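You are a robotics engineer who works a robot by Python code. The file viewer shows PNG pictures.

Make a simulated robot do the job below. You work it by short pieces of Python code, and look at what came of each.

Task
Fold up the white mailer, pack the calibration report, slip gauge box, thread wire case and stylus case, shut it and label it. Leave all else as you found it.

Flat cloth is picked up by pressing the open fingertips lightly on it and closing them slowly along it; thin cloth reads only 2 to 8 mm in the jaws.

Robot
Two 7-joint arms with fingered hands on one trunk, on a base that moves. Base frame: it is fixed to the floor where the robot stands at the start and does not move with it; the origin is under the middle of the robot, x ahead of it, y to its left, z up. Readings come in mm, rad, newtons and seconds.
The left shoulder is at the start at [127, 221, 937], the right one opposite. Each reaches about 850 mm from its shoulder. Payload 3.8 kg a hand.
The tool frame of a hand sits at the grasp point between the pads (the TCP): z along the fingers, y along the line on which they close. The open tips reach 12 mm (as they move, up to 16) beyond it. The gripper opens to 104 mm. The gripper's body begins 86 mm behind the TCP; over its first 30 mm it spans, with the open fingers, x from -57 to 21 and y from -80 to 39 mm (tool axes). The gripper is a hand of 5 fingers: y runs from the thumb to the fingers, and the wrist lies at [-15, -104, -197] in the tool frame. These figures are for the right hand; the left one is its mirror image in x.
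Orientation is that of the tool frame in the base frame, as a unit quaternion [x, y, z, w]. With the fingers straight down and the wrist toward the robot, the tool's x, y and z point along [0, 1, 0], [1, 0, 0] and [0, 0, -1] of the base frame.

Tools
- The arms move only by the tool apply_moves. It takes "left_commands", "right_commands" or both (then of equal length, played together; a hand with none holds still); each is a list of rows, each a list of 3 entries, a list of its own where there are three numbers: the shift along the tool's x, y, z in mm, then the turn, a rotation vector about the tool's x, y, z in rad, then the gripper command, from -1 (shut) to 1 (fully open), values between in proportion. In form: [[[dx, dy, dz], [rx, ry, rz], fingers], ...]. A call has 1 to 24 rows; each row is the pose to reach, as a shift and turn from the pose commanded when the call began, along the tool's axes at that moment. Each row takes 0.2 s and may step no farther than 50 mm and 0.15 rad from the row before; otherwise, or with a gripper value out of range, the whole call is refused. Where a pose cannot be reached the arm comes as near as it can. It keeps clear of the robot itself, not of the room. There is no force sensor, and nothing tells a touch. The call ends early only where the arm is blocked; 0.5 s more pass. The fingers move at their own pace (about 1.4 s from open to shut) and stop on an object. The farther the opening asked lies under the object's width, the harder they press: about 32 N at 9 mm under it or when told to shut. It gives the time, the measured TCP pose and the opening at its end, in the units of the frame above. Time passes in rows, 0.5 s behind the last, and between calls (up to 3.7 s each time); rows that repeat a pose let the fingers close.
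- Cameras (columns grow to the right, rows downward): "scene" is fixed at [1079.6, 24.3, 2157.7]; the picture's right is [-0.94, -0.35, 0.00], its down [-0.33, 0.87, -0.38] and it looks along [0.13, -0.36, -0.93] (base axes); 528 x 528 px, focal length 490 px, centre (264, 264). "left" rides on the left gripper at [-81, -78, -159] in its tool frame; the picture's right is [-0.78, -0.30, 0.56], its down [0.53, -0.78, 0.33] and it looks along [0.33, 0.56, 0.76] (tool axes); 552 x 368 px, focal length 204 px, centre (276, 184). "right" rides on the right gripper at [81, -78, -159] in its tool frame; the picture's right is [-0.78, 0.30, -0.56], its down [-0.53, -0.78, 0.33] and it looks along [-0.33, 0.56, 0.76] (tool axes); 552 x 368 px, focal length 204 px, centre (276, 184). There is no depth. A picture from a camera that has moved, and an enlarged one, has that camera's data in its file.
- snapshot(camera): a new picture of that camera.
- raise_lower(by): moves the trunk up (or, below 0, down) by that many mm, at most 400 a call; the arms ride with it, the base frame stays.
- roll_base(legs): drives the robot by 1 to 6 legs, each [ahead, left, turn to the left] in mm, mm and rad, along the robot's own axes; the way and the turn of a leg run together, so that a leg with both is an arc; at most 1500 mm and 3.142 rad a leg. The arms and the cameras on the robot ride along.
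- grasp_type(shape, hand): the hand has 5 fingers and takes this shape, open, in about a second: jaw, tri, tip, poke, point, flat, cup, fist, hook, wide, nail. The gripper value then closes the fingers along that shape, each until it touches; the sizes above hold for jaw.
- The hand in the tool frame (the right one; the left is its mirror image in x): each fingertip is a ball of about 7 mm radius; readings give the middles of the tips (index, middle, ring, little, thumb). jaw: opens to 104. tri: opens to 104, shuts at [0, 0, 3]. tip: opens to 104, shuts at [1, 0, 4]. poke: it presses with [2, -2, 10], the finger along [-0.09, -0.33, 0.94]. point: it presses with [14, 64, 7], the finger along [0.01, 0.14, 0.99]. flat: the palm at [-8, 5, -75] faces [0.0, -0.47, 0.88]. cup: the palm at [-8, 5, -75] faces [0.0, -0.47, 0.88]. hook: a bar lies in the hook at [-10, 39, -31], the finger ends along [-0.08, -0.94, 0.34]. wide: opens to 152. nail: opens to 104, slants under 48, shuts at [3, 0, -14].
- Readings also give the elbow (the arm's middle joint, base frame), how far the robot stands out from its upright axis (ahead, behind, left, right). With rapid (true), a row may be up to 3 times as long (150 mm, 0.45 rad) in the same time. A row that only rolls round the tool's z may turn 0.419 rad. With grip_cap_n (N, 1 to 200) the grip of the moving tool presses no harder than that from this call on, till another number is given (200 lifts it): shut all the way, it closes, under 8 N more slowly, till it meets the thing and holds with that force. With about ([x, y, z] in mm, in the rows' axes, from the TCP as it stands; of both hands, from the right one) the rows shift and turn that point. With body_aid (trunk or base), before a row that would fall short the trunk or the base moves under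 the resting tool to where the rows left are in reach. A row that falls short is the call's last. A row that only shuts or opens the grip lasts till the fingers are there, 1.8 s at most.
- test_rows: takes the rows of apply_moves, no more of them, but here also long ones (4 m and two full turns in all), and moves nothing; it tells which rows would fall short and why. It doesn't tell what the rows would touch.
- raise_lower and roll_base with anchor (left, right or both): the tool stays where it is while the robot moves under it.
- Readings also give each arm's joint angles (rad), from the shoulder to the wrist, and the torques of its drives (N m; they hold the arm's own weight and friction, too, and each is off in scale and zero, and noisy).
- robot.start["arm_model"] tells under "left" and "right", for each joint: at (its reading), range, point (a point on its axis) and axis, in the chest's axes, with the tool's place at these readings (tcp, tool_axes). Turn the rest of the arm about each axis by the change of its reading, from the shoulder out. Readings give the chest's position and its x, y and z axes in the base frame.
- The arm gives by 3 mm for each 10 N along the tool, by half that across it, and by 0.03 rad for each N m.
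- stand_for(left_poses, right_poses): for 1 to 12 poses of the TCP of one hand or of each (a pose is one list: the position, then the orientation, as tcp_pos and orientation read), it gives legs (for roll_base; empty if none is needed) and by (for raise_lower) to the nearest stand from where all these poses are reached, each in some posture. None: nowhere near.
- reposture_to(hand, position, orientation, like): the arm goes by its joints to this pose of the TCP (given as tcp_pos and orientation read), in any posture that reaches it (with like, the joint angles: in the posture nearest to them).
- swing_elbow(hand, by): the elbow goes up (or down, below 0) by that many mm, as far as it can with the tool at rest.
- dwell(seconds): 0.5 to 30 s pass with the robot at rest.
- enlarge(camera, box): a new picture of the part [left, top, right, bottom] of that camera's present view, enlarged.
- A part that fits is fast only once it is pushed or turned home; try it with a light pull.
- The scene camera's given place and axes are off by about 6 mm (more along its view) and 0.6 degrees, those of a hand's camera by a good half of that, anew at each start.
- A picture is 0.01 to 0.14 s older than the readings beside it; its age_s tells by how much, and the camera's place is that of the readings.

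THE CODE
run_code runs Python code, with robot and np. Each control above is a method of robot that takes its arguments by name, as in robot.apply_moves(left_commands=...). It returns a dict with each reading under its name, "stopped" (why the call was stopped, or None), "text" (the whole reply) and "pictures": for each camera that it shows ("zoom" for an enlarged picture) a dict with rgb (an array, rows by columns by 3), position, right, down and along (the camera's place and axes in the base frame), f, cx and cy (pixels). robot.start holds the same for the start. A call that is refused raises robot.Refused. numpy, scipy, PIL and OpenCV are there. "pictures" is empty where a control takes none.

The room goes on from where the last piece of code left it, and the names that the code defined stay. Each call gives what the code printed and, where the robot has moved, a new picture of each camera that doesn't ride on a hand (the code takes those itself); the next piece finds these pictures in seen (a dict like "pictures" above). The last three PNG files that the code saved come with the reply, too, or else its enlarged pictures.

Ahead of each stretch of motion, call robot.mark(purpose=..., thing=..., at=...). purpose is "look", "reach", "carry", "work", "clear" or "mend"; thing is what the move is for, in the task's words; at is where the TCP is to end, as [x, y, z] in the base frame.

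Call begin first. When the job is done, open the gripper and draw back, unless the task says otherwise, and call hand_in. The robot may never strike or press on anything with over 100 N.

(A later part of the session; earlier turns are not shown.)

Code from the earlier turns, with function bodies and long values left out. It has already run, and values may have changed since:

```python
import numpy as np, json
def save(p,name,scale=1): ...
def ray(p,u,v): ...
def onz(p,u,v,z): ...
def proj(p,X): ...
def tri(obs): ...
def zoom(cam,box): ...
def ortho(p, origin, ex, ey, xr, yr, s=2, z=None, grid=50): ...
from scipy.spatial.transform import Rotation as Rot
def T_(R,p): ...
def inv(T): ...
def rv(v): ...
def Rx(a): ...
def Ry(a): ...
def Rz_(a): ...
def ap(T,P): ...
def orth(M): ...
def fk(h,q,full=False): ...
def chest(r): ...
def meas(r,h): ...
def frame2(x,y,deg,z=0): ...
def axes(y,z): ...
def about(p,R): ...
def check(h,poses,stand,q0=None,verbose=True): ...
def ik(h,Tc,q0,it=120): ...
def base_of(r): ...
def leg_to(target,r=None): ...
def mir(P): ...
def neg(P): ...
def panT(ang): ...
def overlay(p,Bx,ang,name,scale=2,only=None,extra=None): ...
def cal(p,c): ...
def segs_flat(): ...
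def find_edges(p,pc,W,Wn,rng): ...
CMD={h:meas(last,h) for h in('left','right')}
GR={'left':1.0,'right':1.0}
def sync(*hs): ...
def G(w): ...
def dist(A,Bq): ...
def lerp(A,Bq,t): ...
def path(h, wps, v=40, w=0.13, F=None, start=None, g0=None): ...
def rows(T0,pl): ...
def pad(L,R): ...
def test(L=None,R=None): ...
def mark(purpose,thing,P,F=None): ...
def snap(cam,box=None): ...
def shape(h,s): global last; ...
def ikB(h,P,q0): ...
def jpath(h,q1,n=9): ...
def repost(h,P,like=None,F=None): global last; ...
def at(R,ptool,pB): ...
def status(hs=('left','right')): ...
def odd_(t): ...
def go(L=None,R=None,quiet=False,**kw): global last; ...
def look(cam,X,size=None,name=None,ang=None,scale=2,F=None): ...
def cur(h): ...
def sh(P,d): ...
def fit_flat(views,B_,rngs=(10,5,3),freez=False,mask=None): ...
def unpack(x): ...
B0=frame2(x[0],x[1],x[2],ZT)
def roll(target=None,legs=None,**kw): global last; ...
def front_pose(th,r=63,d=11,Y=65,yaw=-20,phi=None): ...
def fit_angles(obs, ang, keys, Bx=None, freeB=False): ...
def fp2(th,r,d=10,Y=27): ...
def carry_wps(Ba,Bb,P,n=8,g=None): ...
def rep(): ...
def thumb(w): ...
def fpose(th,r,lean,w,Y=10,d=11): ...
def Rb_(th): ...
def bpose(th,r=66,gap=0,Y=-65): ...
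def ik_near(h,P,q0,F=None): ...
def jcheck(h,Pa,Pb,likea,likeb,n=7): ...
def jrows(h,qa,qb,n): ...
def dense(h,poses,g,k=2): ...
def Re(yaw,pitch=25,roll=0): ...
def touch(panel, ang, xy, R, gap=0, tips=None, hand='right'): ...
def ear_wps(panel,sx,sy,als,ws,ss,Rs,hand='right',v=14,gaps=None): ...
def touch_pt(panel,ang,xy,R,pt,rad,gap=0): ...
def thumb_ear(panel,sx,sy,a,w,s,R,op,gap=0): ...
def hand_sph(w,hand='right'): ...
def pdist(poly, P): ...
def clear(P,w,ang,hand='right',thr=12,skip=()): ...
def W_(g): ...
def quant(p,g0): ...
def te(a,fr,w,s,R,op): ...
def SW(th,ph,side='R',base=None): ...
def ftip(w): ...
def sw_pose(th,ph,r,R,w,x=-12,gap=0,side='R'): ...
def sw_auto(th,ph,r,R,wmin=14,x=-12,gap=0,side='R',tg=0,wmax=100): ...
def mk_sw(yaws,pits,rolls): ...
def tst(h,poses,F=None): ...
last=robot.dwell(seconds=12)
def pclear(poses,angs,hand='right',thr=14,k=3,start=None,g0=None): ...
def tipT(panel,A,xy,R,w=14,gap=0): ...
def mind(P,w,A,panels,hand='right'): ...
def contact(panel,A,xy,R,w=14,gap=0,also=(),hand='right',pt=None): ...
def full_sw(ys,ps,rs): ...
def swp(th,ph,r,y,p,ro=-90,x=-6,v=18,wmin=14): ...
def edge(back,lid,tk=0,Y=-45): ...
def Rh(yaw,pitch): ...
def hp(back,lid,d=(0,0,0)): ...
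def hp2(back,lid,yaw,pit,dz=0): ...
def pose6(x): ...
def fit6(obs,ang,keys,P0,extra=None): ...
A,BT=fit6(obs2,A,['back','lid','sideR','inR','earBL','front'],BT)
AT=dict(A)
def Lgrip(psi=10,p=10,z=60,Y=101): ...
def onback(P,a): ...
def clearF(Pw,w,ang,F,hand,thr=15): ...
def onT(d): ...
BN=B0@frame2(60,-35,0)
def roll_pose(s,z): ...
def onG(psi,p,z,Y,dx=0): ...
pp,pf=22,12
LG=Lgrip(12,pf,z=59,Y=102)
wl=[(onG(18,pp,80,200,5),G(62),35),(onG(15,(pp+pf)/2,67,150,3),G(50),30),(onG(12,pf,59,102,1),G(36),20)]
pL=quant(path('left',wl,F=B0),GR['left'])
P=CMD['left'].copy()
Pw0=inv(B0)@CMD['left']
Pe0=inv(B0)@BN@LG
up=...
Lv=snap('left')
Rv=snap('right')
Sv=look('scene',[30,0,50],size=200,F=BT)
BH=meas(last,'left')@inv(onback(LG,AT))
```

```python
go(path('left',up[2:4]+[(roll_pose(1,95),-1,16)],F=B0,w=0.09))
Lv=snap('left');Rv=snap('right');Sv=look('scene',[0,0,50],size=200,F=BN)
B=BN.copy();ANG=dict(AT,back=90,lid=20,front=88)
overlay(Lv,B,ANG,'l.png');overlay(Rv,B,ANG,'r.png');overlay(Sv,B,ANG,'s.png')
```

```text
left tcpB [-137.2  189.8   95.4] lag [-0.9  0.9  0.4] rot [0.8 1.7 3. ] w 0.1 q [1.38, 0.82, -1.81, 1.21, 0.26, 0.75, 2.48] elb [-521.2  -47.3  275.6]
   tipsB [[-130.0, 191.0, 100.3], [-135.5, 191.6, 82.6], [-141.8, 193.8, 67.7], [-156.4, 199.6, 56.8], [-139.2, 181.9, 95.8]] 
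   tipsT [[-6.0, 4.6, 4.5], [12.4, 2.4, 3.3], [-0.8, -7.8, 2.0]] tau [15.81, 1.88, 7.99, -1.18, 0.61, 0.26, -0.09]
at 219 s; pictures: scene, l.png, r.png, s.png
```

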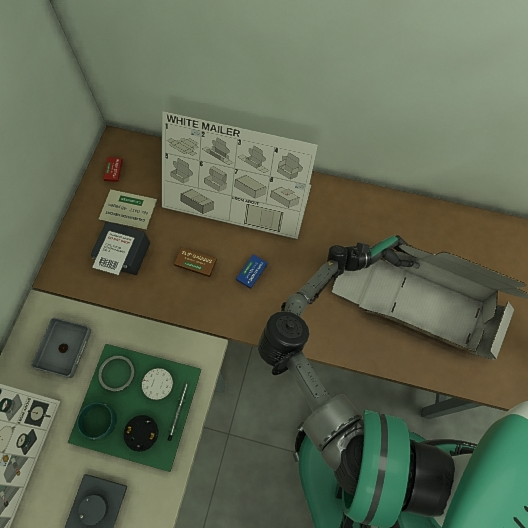

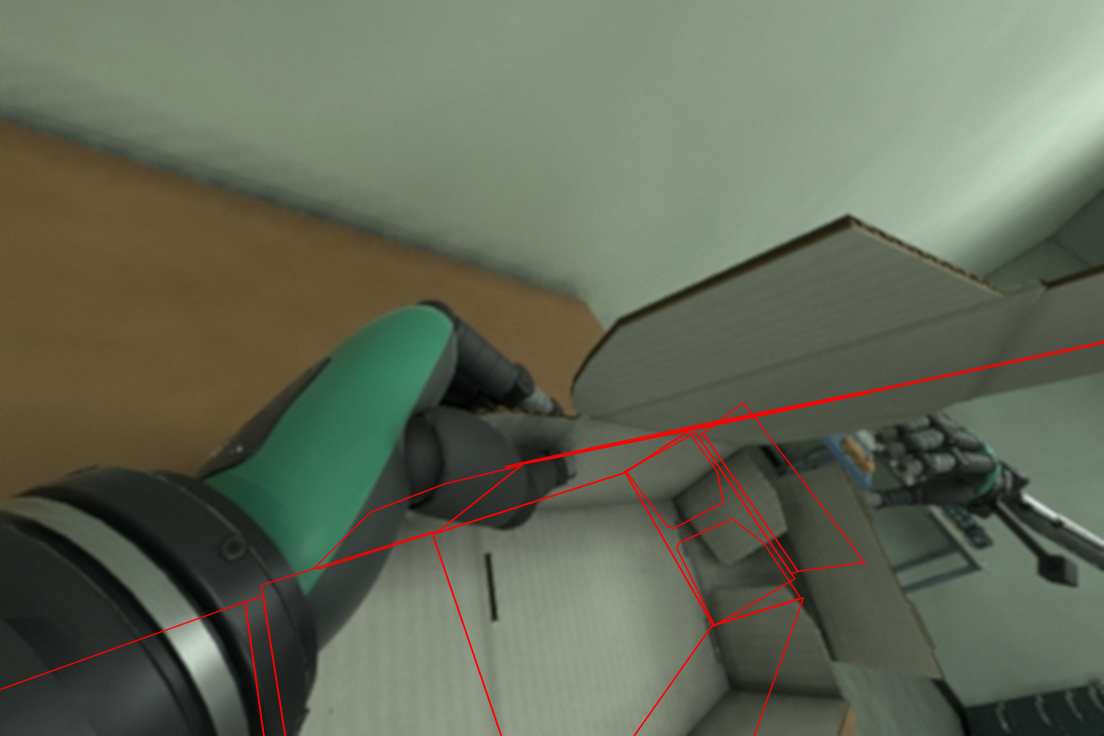

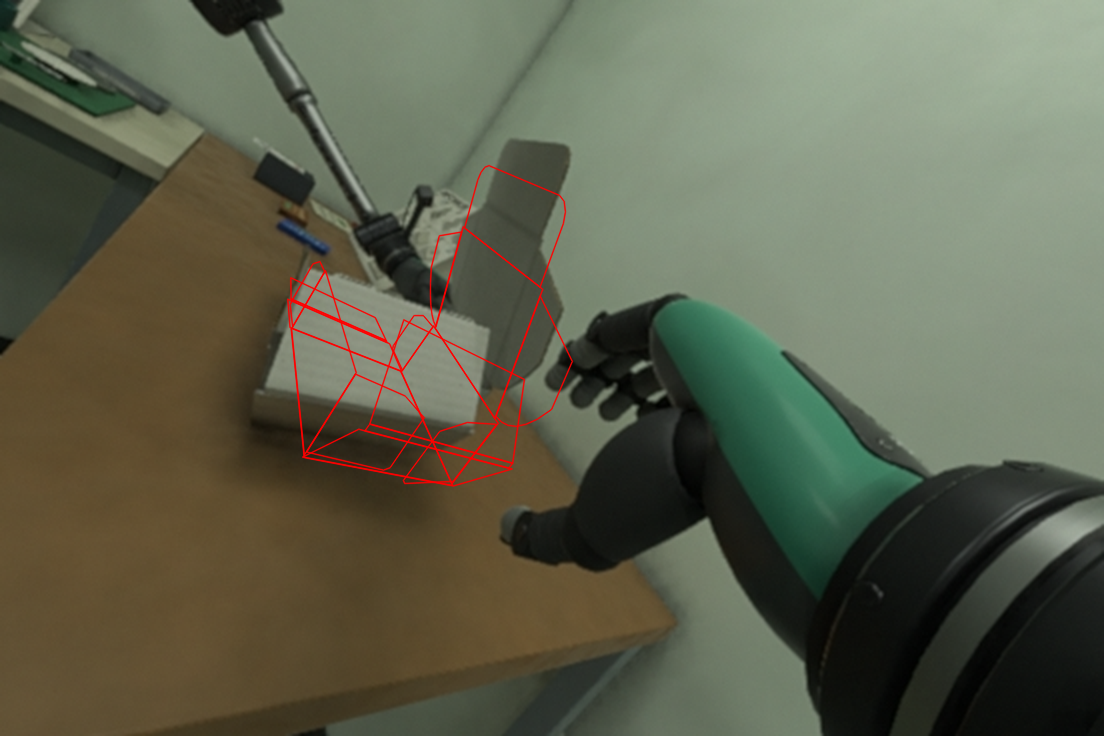

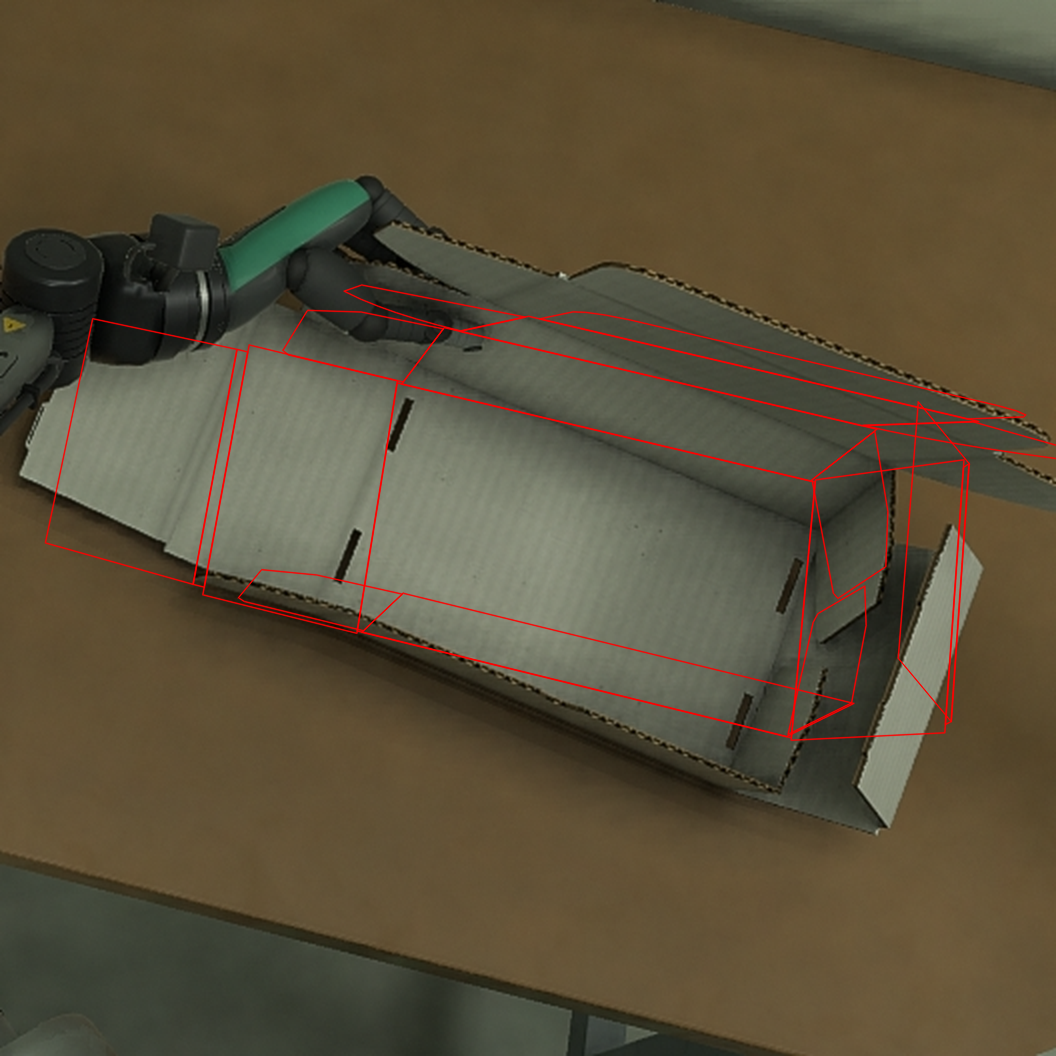

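```python
go(path('left',[(roll_pose(1,58),-1,10)],F=B0))
Lv=snap('left');Rv=snap('right');Sv=look('scene',[0,0,50],size=200,F=BN)
B=BN@frame2(-18,6,-10)
overlay(Lv,B,ANG,'l.png');overlay(Rv,B,ANG,'r.png');overlay(Sv,B,ANG,'s.png')
```

```text
left tcpB [ 74.1 102.2  58.7] lag [0.6 0.2 0.7] rot [ 1.9 -0.2  3. ] w 0.1 q [1.3, 0.75, -1.79, 1.1, 0.28, 0.8, 2.42] elb [-260.7  386.6  256.2]
   tipsB [[77.4, 95.7, 63.6], [76.3, 101.1, 45.9], [75.7, 107.2, 31.3], [77.7, 123.5, 20.1], [66.0, 101.7, 59.1]] 
   tipsT [[-6.0, 4.6, 4.5], [12.4, 2.4, 3.3], [-0.8, -7.8, 2.0]] tau [15.51, 1.94, 7.32, -0.99, 0.57, 0.3, -0.1]
at 221 s; pictures: scene, l.png, r.png, s.png
```

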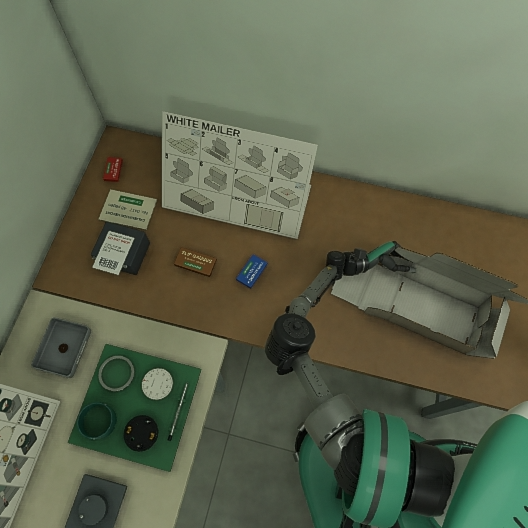

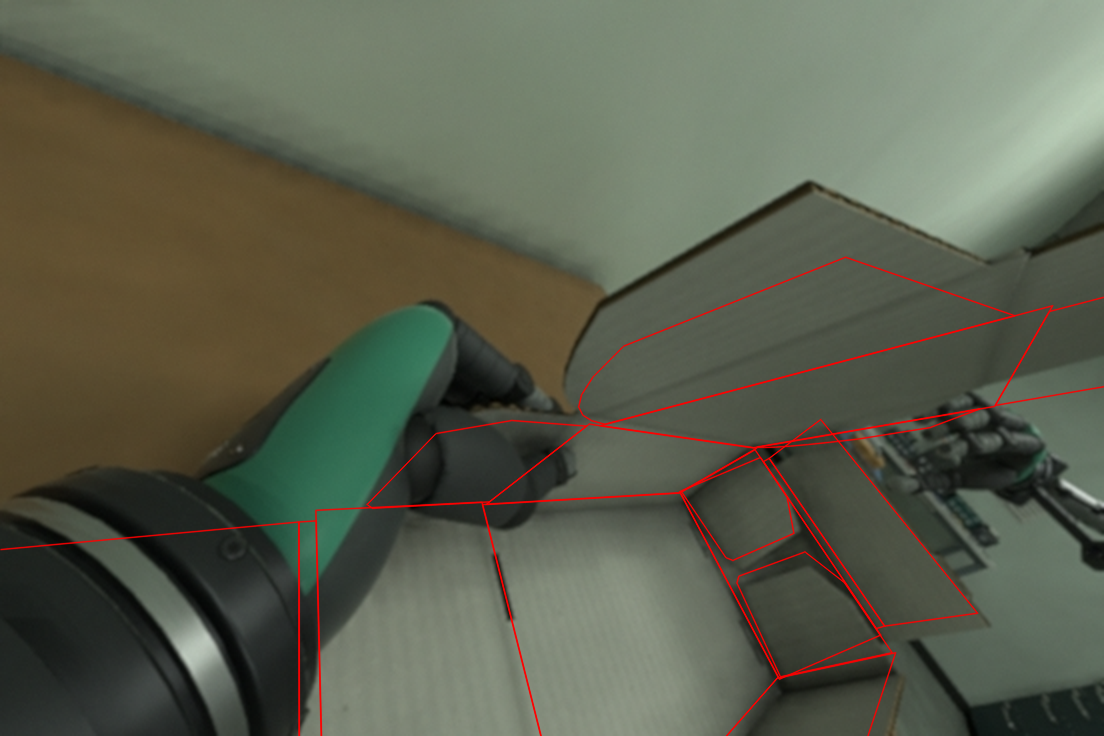

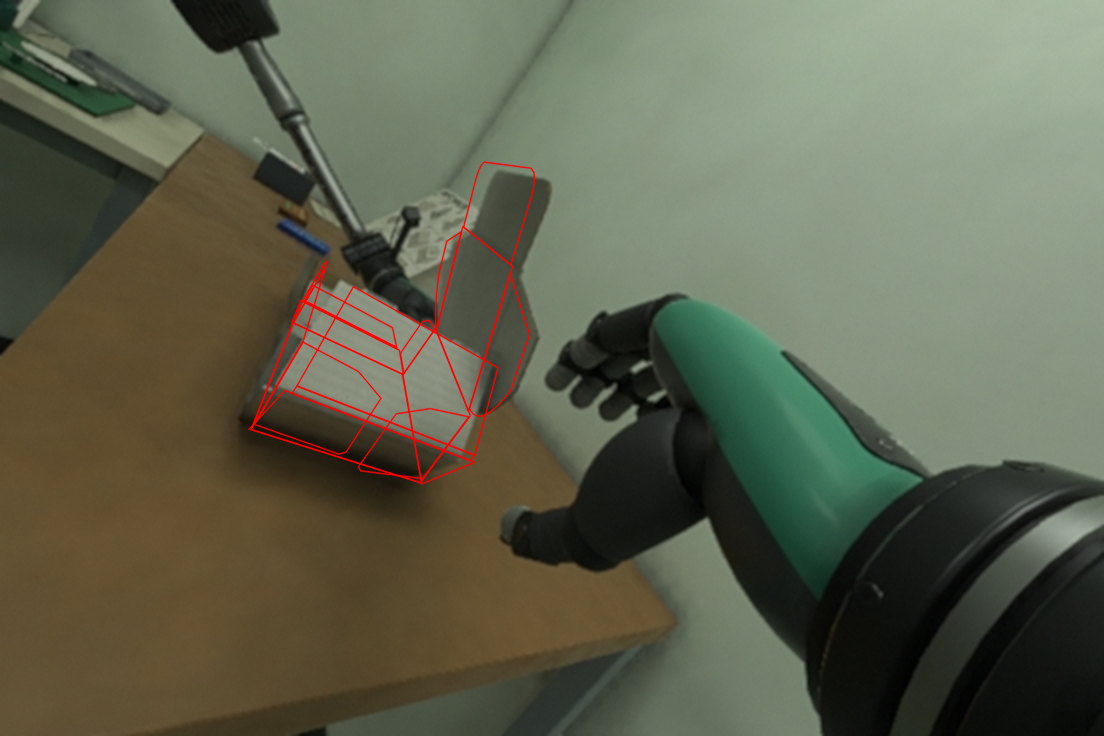

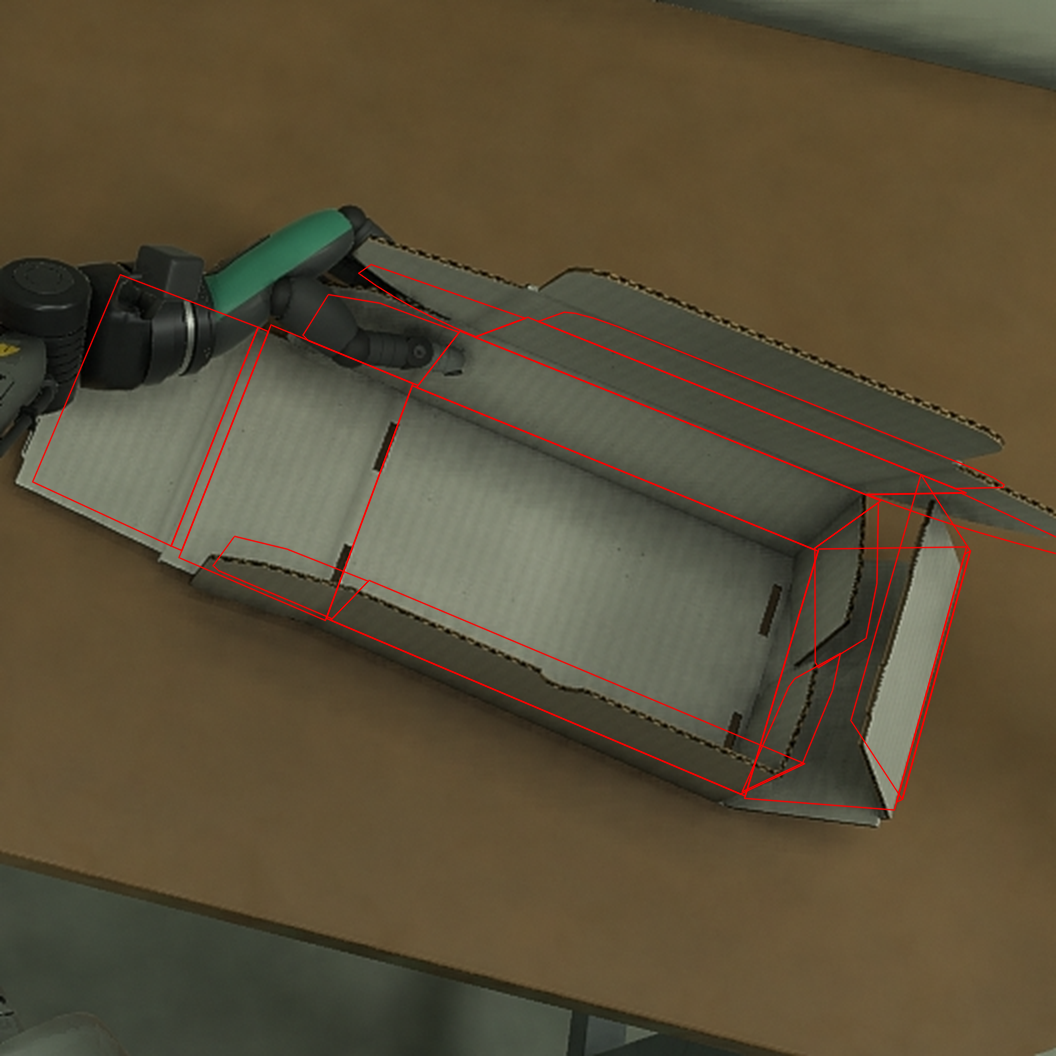

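```python
m=-1.5
obs=[(Sv,'base',(38,107.1),385,446),(Sv,'base',(38,-107.1),771,610),(Sv,'base',(-26.5,-107.1),738,714),(Sv,'inL',(-66.5,281),16,482),(Sv,'sideL',(-73.3,195),160,561),(Sv,'sideR',(-73.3,-195,m),878,823),(Sv,'sideR',(-73.3,-113,m),722,804),
(Sv,'front',(-153,-110.5,m),780,773),(Sv,'earFL',(-135.5,177.5,m),212,556),(Sv,'inR',(-66.5,-281,m),863,744),(Sv,'inR',(66.5,-281,m),932,503),(Sv,'earBR',(135.5,-177.5,m),797,664),(Sv,'earFR',(-135.5,-177.5,m),816,668),(Sv,'back',(153,-110.5,m),864,494),
(Sv,'wingL',(261,174,m),372,238),(Sv,'lid',(293,102.5,m),533,289),(Sv,'lid',(293,-102.5,m),960,463),
(Lv,'base',(38,107.1),503,587),(Lv,'wingL',(261,174,m),808,184),(Lv,'wingL',(215,174,m),601,301),(Lv,'inR',(-66.5,-281),990,624),(Lv,'front',(-153,-110.5,m),905,677),
(Rv,'inR',(-66.5,-281,-3),339,280),(Rv,'sideR',(-73.3,-195,-3),268,389),(Rv,'lid',(293,-102.5),519,268),(Rv,'wingR',(261,-174),538,338)]
ANG,B6=fit6(obs,ANG,['front','back','lid','sideR','inR','earBR','earFR','earFL'],B)
M=inv(B0)@B6;print(M[:3,3],np.degrees(Rot.from_matrix(M[:3,:3]).as_rotvec()))
overlay(Lv,B6,ANG,'l.png');overlay(Rv,B6,ANG,'r.png');overlay(Sv,B6,ANG,'s.png')
```

```text
{'front': 87.9, 'back': 91.5, 'lid': 9.5, 'sideR': 51.2, 'inR': 36.9, 'earBR': 91.2, 'earFR': 85.2, 'earFL': -6.8} res [ 0.6  1.   3.6  0.9  1.3  1.8  1.9  1.6  1.   1.2  4.1 12.1  2.7  9.4  1.3  3.7  1.7  2.6  2.3  5.3  1.2  1.6  2.6  3.4  3.1  4.7]
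[ 36.7 -19.7  -1.7] [  0.6  -0.1 -10.6]
at 221 s; pictures: l.png, r.png, s.png
```

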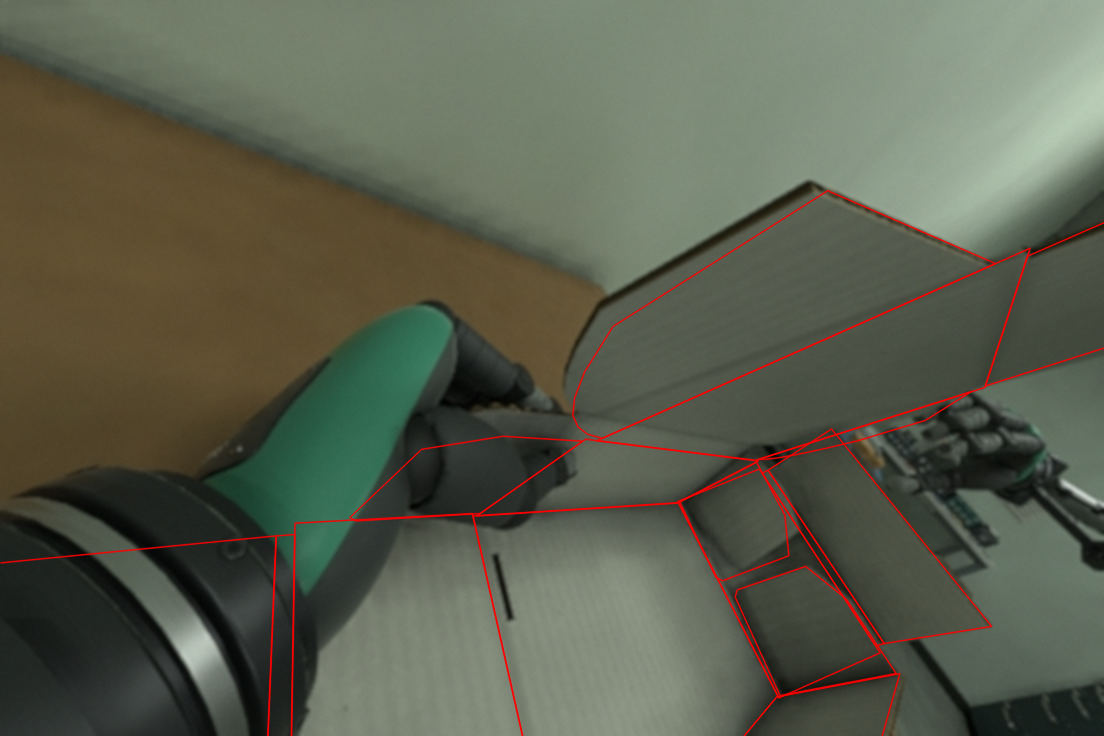

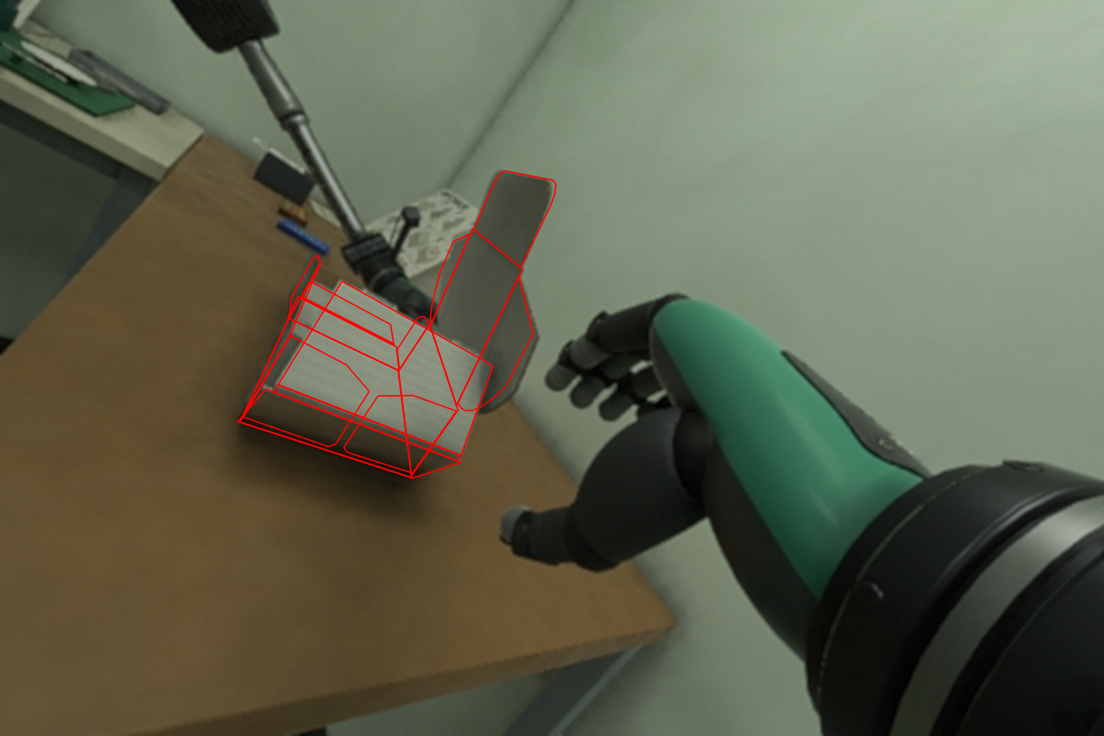

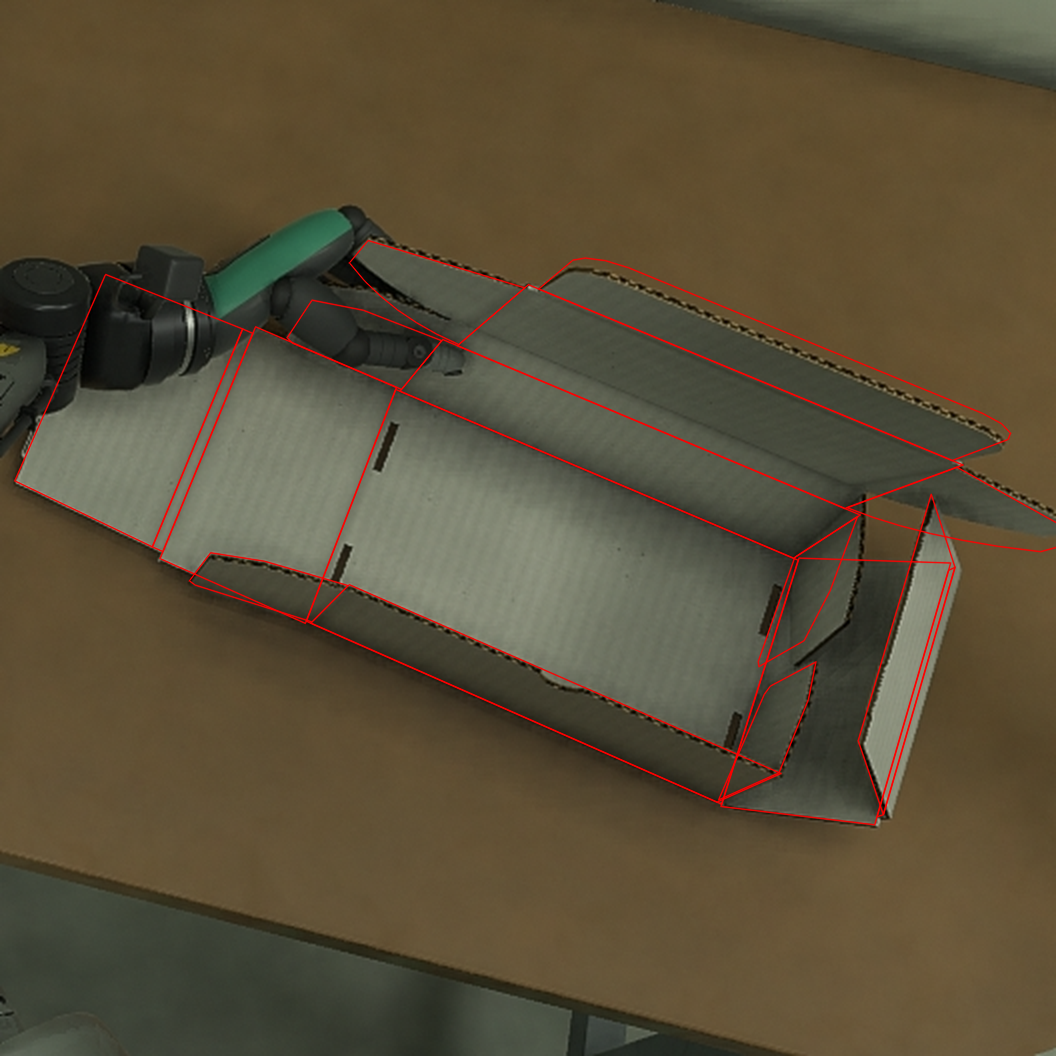

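```python
obs[11]=(Sv,'earBR',(78,-177,m),797,664);obs.append((Sv,'earBR',(135.5,-177.5,m),848,622));obs.append((Lv,'lid',(153,102.5,0),578,415))
ANG,B6=fit6(obs,ANG,['front','back','lid','sideR','inR','earBR','earFR','earFL'],B)
M=inv(B0)@B6;print(M[:3,3],np.degrees(Rot.from_matrix(M[:3,:3]).as_rotvec()))
overlay(Lv,B6,ANG,'l.png');overlay(Sv,B6,ANG,'s.png')
```

```text
{'front': 87.9, 'back': 81.7, 'lid': 24.8, 'sideR': 50.9, 'inR': 37.7, 'earBR': 80.5, 'earFR': 85.4, 'earFL': -5.8} res [0.5 0.2 2.9 1.  0.6 1.6 1.7 1.8 0.9 0.8 4.1 1.1 3.1 3.5 1.7 3.1 0.7 1.7 0.5 0.4 1.9 0.8 2.1 3.3 2.6 2.4 0.8 4.4]
[ 36.6 -19.5  -0.3] [  0.6  -0.6 -10.4]
at 221 s; pictures: l.png, s.png
```

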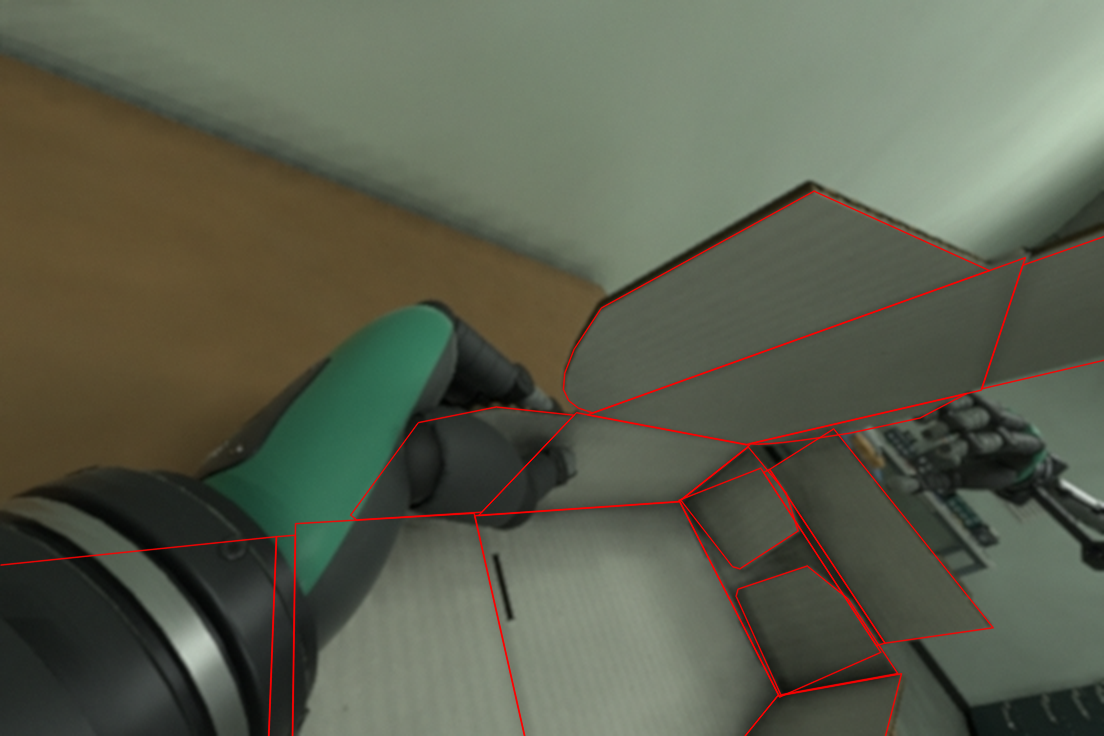

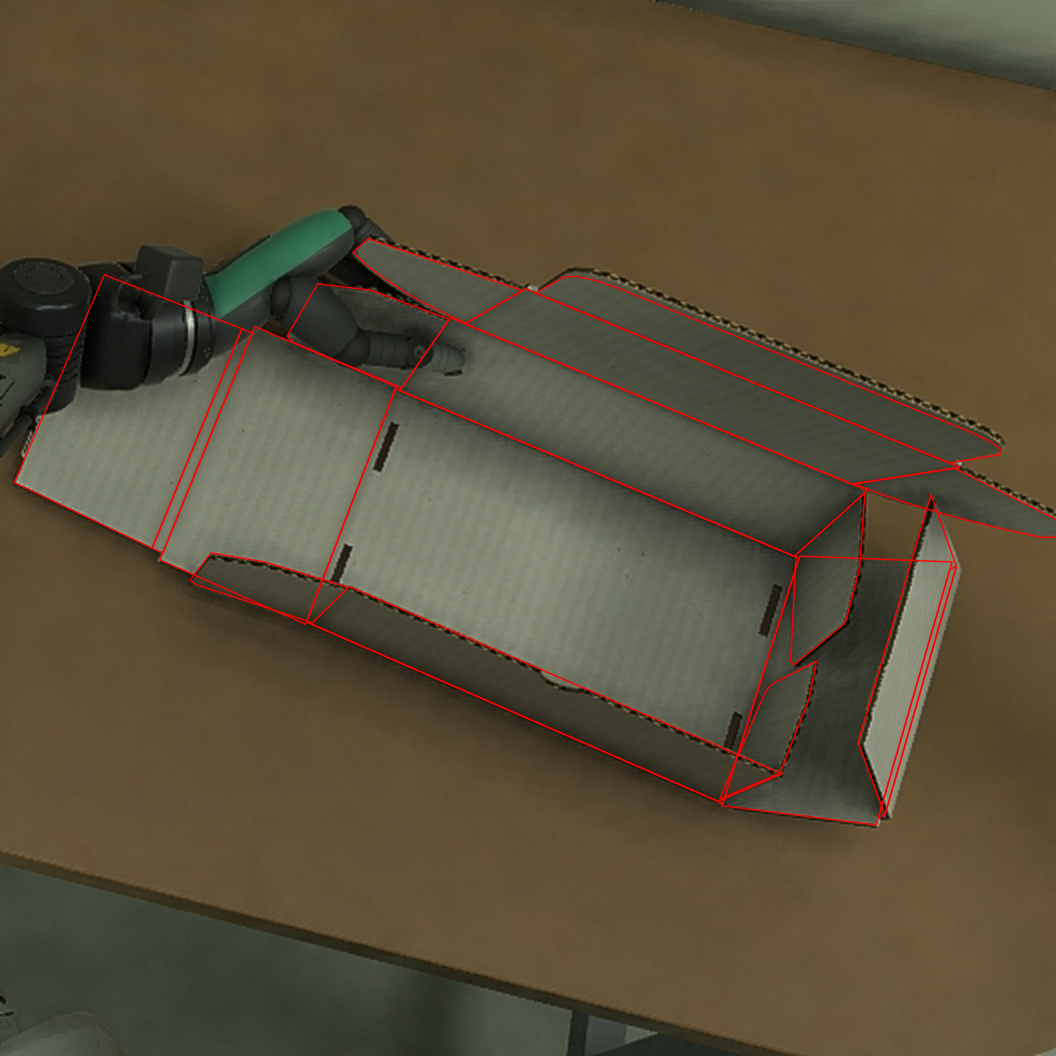

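```python
B=B0@frame2(36.6,-19.5,-10.4);ANG['spR']=ANG['inR']=37.8
def th_pose(th,r,R,w,x=-10,gap=0,side='R'):
    s=-1 if side=='R' else 1
    return at(R,thumb(w),ap(panT({'side'+side:th})['side'+side],[x,s*(113+r),-3-8-gap]))
ap1=[(th_pose(51,68,Re(-14,24,-100),100,x=-12,gap=6)@T_(np.eye(3),[0,0,-70]),1.0,40),(th_pose(51,68,Re(-10,24,-100),100,x=-10,gap=6),1.0,22)]
ps=[(th_pose(65,66,Re(-9,30,-98),96),G(96),9),(th_pose(78,64,Re(-7,38,-95),88),G(88),9),(th_pose(88,62,Re(-5,48,-92),74),G(74),9)]
pclear(ap1+ps,[ANG,ANG,SW(65,76),SW(78,76),SW(88,80)],k=2,thr=12)
rest=[swp(89,105,46,-5,60,x=-14,v=10),swp(89,125,47,-4,68,x=-15,v=10),swp(90,150,48,-3,76,x=-16,v=10),swp(90,168,49,-2,81,x=-17,v=8,wmin=9),swp(90,180,49,0,84,x=-17,v=8,wmin=9)]
print(tst('right',ap1+ps+rest))
q=np.array(last['right_joint angles'])
for P,*_ in ap1+ps+rest:
    q,e=ikB('right',P,q);print(q.round(2).tolist(),round(e,3),ap(inv(B0)@chest(last),fk('right',q,True)[1][3]))
print(cur('right')[:3,3])
```

```text
0 1.0 [ -32. -209.  127.] []
1 1.0 [ -16. -147.   98.] ['sideR:th0 7', 'spR:th0 11', 'inR:idx0 2']
2 0.5 [ -15. -136.  103.] ['sideR:th0 11']
2 1.0 [ -14. -125.  107.] ['sideR:th0 -1', 'spR:th0 6', 'inR:idx0 10']
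3 0.5 [ -12. -116.  107.] ['sideR:th0 6']
3 1.0 [ -11. -107.  106.] ['earFR:th0 10', 'sideR:th0 -1', 'spR:th0 8']
4 0.5 [ -10. -101.  101.] ['earFR:th0 5', 'sideR:th0 5']
4 1.0 [ -9. -95.  97.] ['wingR:palm 10', 'earFR:th0 -1', 'sideR:th0 -1', 'spR:th0 10', 'inR:idx0 11']
every row is in reach
[-0.99, 2.02, 0.2, 1.89, 0.91, 1.25, 0.18] 0.0 [-261.  -532.7  381.7]
[-1.15, 2.38, 0.26, 1.75, 1.16, 1.39, 0.06] 0.066 [-178.4 -465.3  387.4]
[-1.14, 2.3, 0.37, 1.82, 1.09, 1.14, 0.17] 0.0 [-192.8 -481.2  386.1]
[-1.08, 2.31, 0.41, 1.86, 1.07, 0.95, 0.28] 0.0 [-193.5 -478.7  399.5]
[-1.03, 2.33, 0.46, 1.89, 1.0, 0.73, 0.43] 0.0 [-192.6 -474.1  411.6]
[-0.99, 2.33, 0.48, 1.96, 0.91, 0.47, 0.56] 0.0 [-193.8 -472.1  420.5]
[-0.98, 2.38, 0.52, 1.96, 0.67, 0.35, 0.81] 0.0 [-187.4 -462.3  427.4]
[-0.97, 2.44, 0.53, 1.94, 0.35, 0.28, 1.17] 0.0 [-178.3 -447.2  435.7]
[-0.95, 2.49, 0.52, 1.93, 0.12, 0.27, 1.42] 0.0 [-173.2 -436.1  443.2]
[-0.95, 2.51, 0.52, 1.91, -0.04, 0.3, 1.57] 0.0 [-170.7 -430.3  446.6]
[  28.2 -291.4  159.8]
at 221 s; pictures: scene
```

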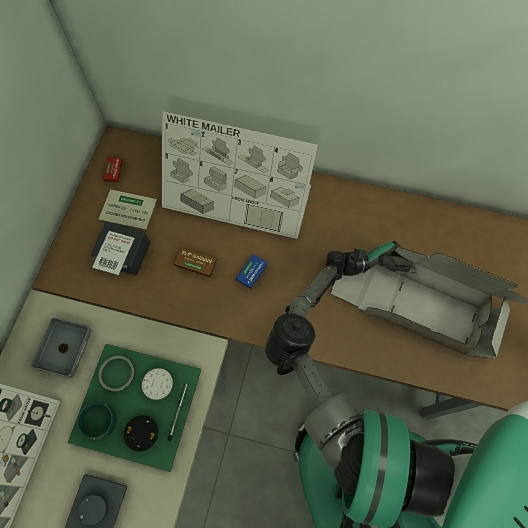

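```python
ap1[1]=(th_pose(51,70,Re(-10,21,-100),102,x=-10,gap=5),1.0,22)
pR=quant(path('right',ap1+ps[:2]),GR['right'])
test(None,pR)
PL=cur('left').copy();PL[2,3]-=2
mark('work','white mailer: raise the right side wall',ps[1][0])
go(path('left',[(PL,-1,1)]),pR)
Lv=snap('left');Rv=snap('right');Sv=look('scene',[0,-20,50],size=170)
A=SW(78,76)
overlay(Lv,B,A,'l.png');overlay(Rv,B,A,'r.png');overlay(Sv,B,A,'s.png')
```

```text
11 rows: every row is in reach
right fingertips at the last pose, as now bent (base frame): [[687.0, -481.0, 983.0], [684.0, -498.0, 984.0], [679.0, -514.0, 987.0], [669.0, -527.0, 998.0], [639.0, -485.0, 925.0]]
left tcpB [ 79.6 101.9  57.2] lag [-0.1 -0.7  1.2] rot [1.9 0.4 0.2] w 0.1 q [1.29, 0.75, -1.79, 1.09, 0.28, 0.8, 2.41] elb [-299.5  319.2  251.9]
   tipsB [[84.1, 96.1, 62.1], [82.0, 101.2, 44.4], [80.2, 107.2, 29.8], [79.4, 123.5, 18.6], [71.8, 100.0, 57.6]] 
   tipsT [[-6.0, 4.6, 4.5], [12.4, 2.4, 3.3], [-0.8, -7.8, 2.0]] tau [15.84, 1.88, 7.21, -0.71, 0.57, 0.37, -0.03]
right tcpB [ -11.3 -106.9  105.8] lag [-0.4  0.3  0. ] rot [ 2.2  2.5 -0.6] w 93.7 q [-1.0, 2.49, 0.23, 1.86, 1.25, 1.1, 0.2] elb [-127.9 -452.3  426.6]
   tipsB [[-17.5, -71.6, 143.1], [-1.1, -70.3, 146.9], [16.6, -76.3, 147.6], [29.6, -91.1, 158.2], [-11.2, -133.5, 65.3]] 
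   tipsT [[6.1, 51.2, 4.2], [-10.4, 54.8, 4.4], [0.7, -48.3, 4.1]] tau [12.43, 1.53, 5.46, -0.89, 0.46, 1.37, -0.03]
at 223 s; pictures: scene, l.png, r.png, s.png
```

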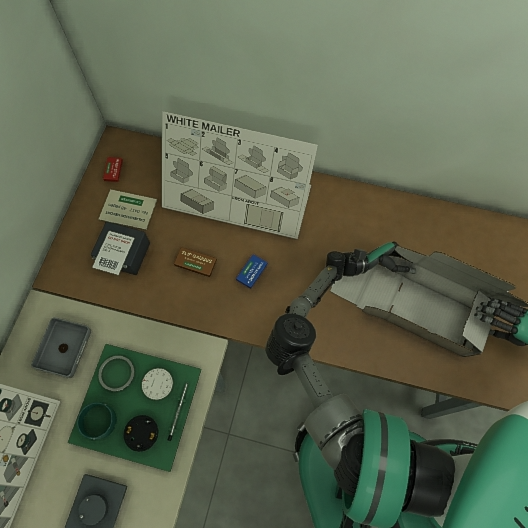

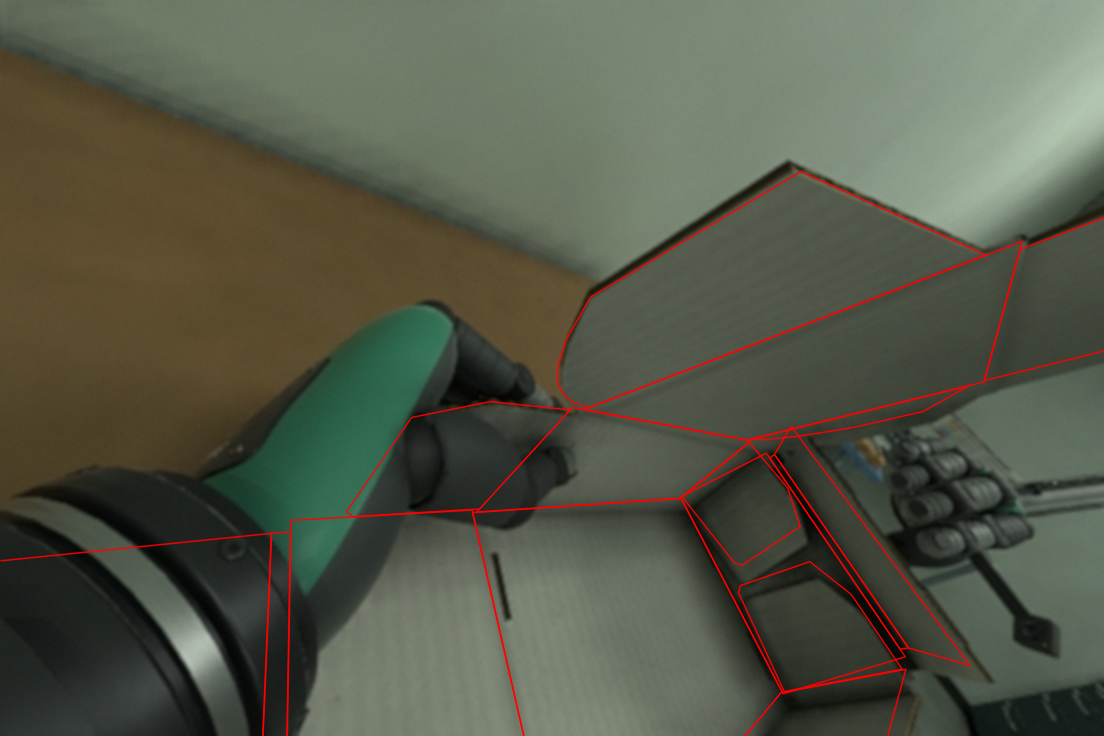

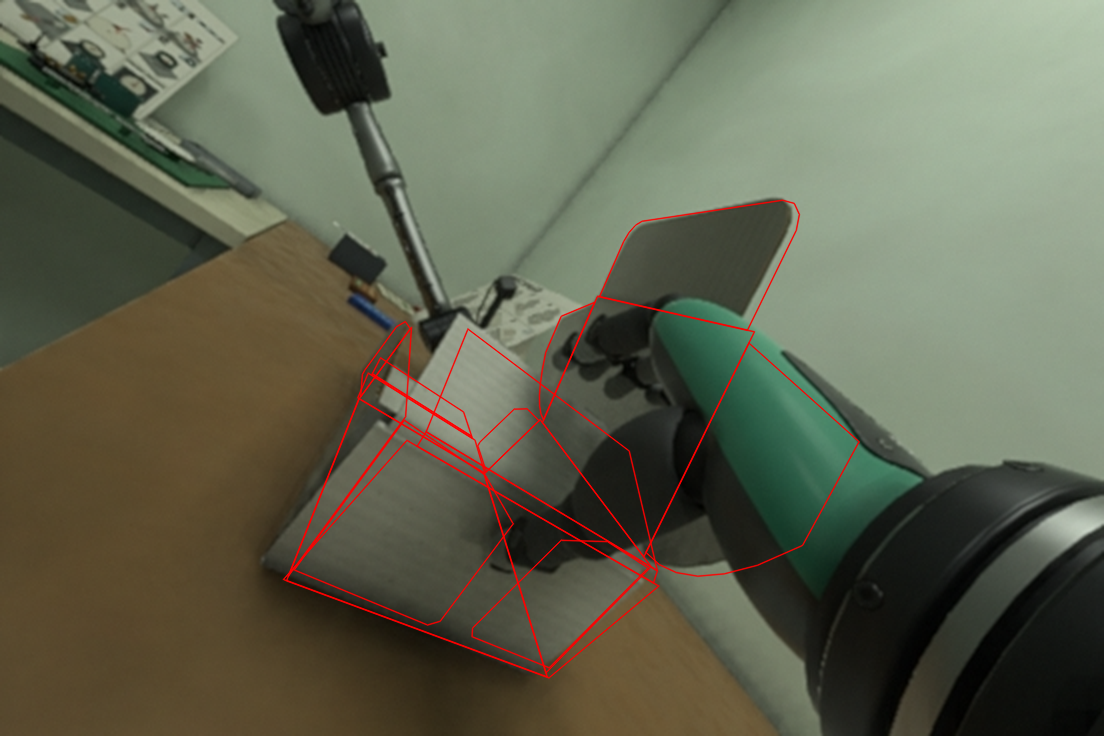

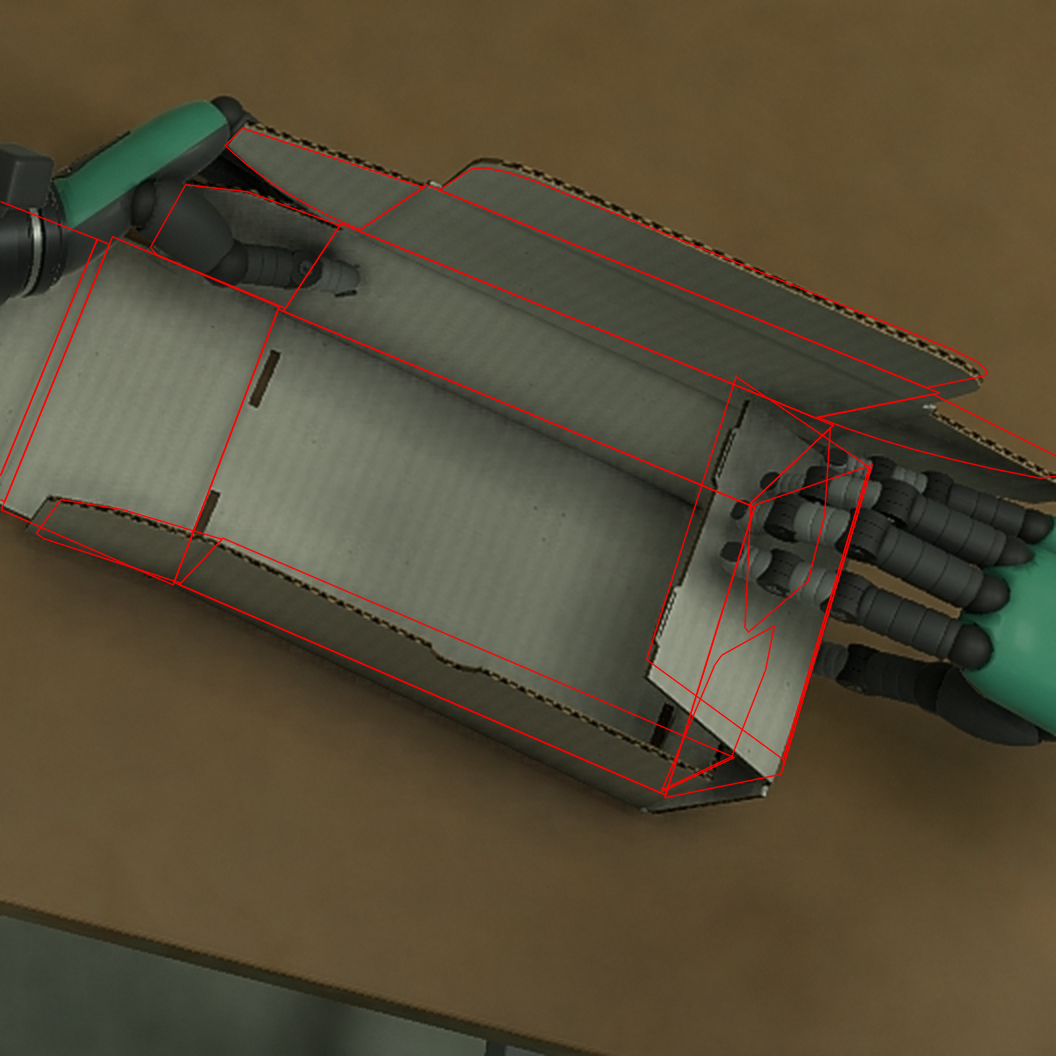

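```python
obs=[(Sv,'base',(38,107.1),264,379),(Sv,'base',(-26.5,-107.1),669,705),(Sv,'sideR',(-73.3,-195,m),765,792),(Sv,'sideR',(-73.3,-113,m),643,811),(Sv,'front',(-153,-110.5,m),712,776),(Sv,'earFL',(-135.5,177.5,m),50,498),(Sv,'inR',(-66.5,-281,m),648,678),(Sv,'inR',(66.5,-281,m),747,402),
(Sv,'lid',(293,102.5,m),434,184),(Sv,'lid',(293,-102.5,m),930,408),(Lv,'base',(38,107.1),502,586),(Lv,'inR',(-66.5,-281),991,681),(Lv,'front',(-153,-110.5,m),918,697),(Lv,'lid',(153,102.5,0),572,410),
(Rv,'inR',(-66.5,-281,-3),460,315),(Rv,'sideR',(-73.3,-195,-3),378,425),(Rv,'sideR',(-73.3,-113,-3),263,564)]
ANG,B=fit_angles(obs,dict(SW(77,76)),['front','back','lid','sideR','inR'],freeB=True)
ANG.update(earBR=90,earFR=90)
s3=[(th_pose(86,63,Re(-5,45,-93),78,x=-9),G(78),8),swp(88,90,48,-6,54,x=-14,v=8),swp(89,105,47,-6,61,x=-17,v=8)]
pclear([(p[0],p[1]) for p in s3],[SW(86,78),SW(88,90),SW(89,105)],k=1);print([round(W_(p[1])) for p in s3])
pR=quant(path('right',s3,w=0.08),GR['right']);test(None,pR)
```

```text
{'front': np.float64(87.6), 'back': np.float64(77.9), 'lid': np.float64(29.8), 'sideR': np.float64(75.7), 'inR': np.float64(37.9)} [-5.6  2.8 -2.1] res [0.7 3.2 2.8 2.6 0.5 1.4 1.4 2.9 3.6 0.7 2.3 1.3 1.5 4.7 1.6 1.4 1.3]
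0 1.0 [ -9. -97. 100.] ['wingR:palm 12', 'earFR:th0 6', 'sideR:th0 -1', 'spR:th0 9', 'inR:idx0 13']
1 1.0 [-19. -97.  83.] ['earFR:th0 4', 'sideR:th0 -1', 'spR:th0 13', 'inR:idx0 0']
2 1.0 [-23. -95.  74.] ['earFR:th0 4', 'sideR:th0 -0', 'inR:mid0 0']
[78, 62, 59]
7 rows: every row is in reach
right fingertips at the last pose, as now bent (base frame): [[725.0, -470.0, 945.0], [724.0, -487.0, 948.0], [715.0, -503.0, 949.0], [705.0, -516.0, 963.0], [639.0, -457.0, 898.0]]
at 223 s; pictures: scene
```

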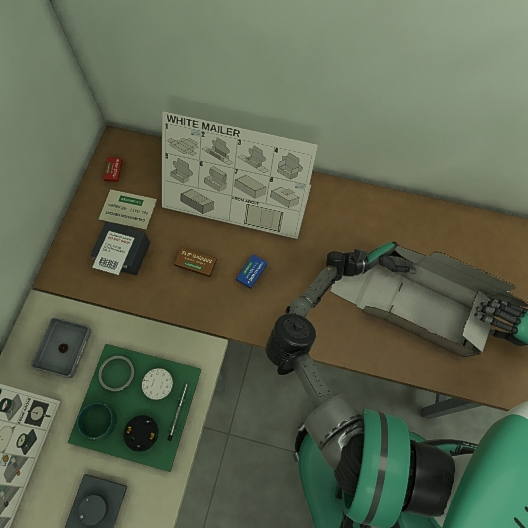

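```python
PL=about([72,0,3],Ry(-13))@cur('left')
pL=[(CMD['left'],-1.0)]*4+path('left',[(PL,-1,4)],w=0.06)
test(pL,pR)
mark('work','white mailer: roll the right inner wall in',s3[-1][0])
go(pL,pR)
Lv=snap('left');Rv=snap('right');Sv=look('scene',[0,-20,50],size=170)
A=dict(SW(89,105),back=88,lid=22)
overlay(Lv,B,A,'l.png');overlay(Rv,B,A,'r.png');overlay(Sv,B,A,'s.png')
```

```text
8 rows: every row is in reach
left fingertips at the last pose, as now bent (base frame): [[858.0, -581.0, 914.0], [862.0, -583.0, 895.0], [868.0, -585.0, 881.0], [884.0, -589.0, 870.0], [862.0, -571.0, 906.0]]
right fingertips at the last pose, as now bent (base frame): [[725.0, -470.0, 945.0], [724.0, -487.0, 948.0], [715.0, -503.0, 949.0], [705.0, -516.0, 963.0], [639.0, -457.0, 898.0]]
left tcpB [ 68.4 103.8  57.8] lag [-0.9  1.   1. ] rot [-0.9 -0.1  2.7] w 0.1 q [1.17, 0.78, -1.66, 1.1, 0.34, 0.88, 2.13] elb [-324.1  306.3  231.4]
   tipsB [[71.5, 97.8, 63.6], [73.0, 103.5, 46.3], [73.3, 109.7, 31.9], [76.1, 125.3, 19.9], [61.8, 102.0, 55.7]] 
   tipsT [[-6.1, 4.3, 4.9], [11.9, 1.9, 2.8], [0.2, -6.9, 1.8]] tau [14.32, 2.1, 7.51, -0.35, 0.59, 0.38, -0.17]
right tcpB [-23.8 -93.5  73.9] lag [-1.3  1.1  0.1] rot [-3.1 -0.3 -1.5] w 67.8 q [-0.88, 2.43, 0.37, 2.06, 1.27, 0.48, 0.28] elb [-120.3 -472.3  443.2]
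   tipsB [[-25.2, -54.9, 90.7], [-8.4, -54.3, 91.0], [6.8, -62.4, 92.6], [22.2, -68.0, 104.6], [-27.5, -123.5, 52.3]] 
   tipsT [[5.5, 41.5, 3.7], [-11.1, 43.8, 4.6], [0.5, -36.9, 4.3]] tau [10.73, 1.97, 6.0, -1.22, 0.22, 1.09, 0.01]
at 226 s; pictures: scene, l.png, r.png, s.png
```

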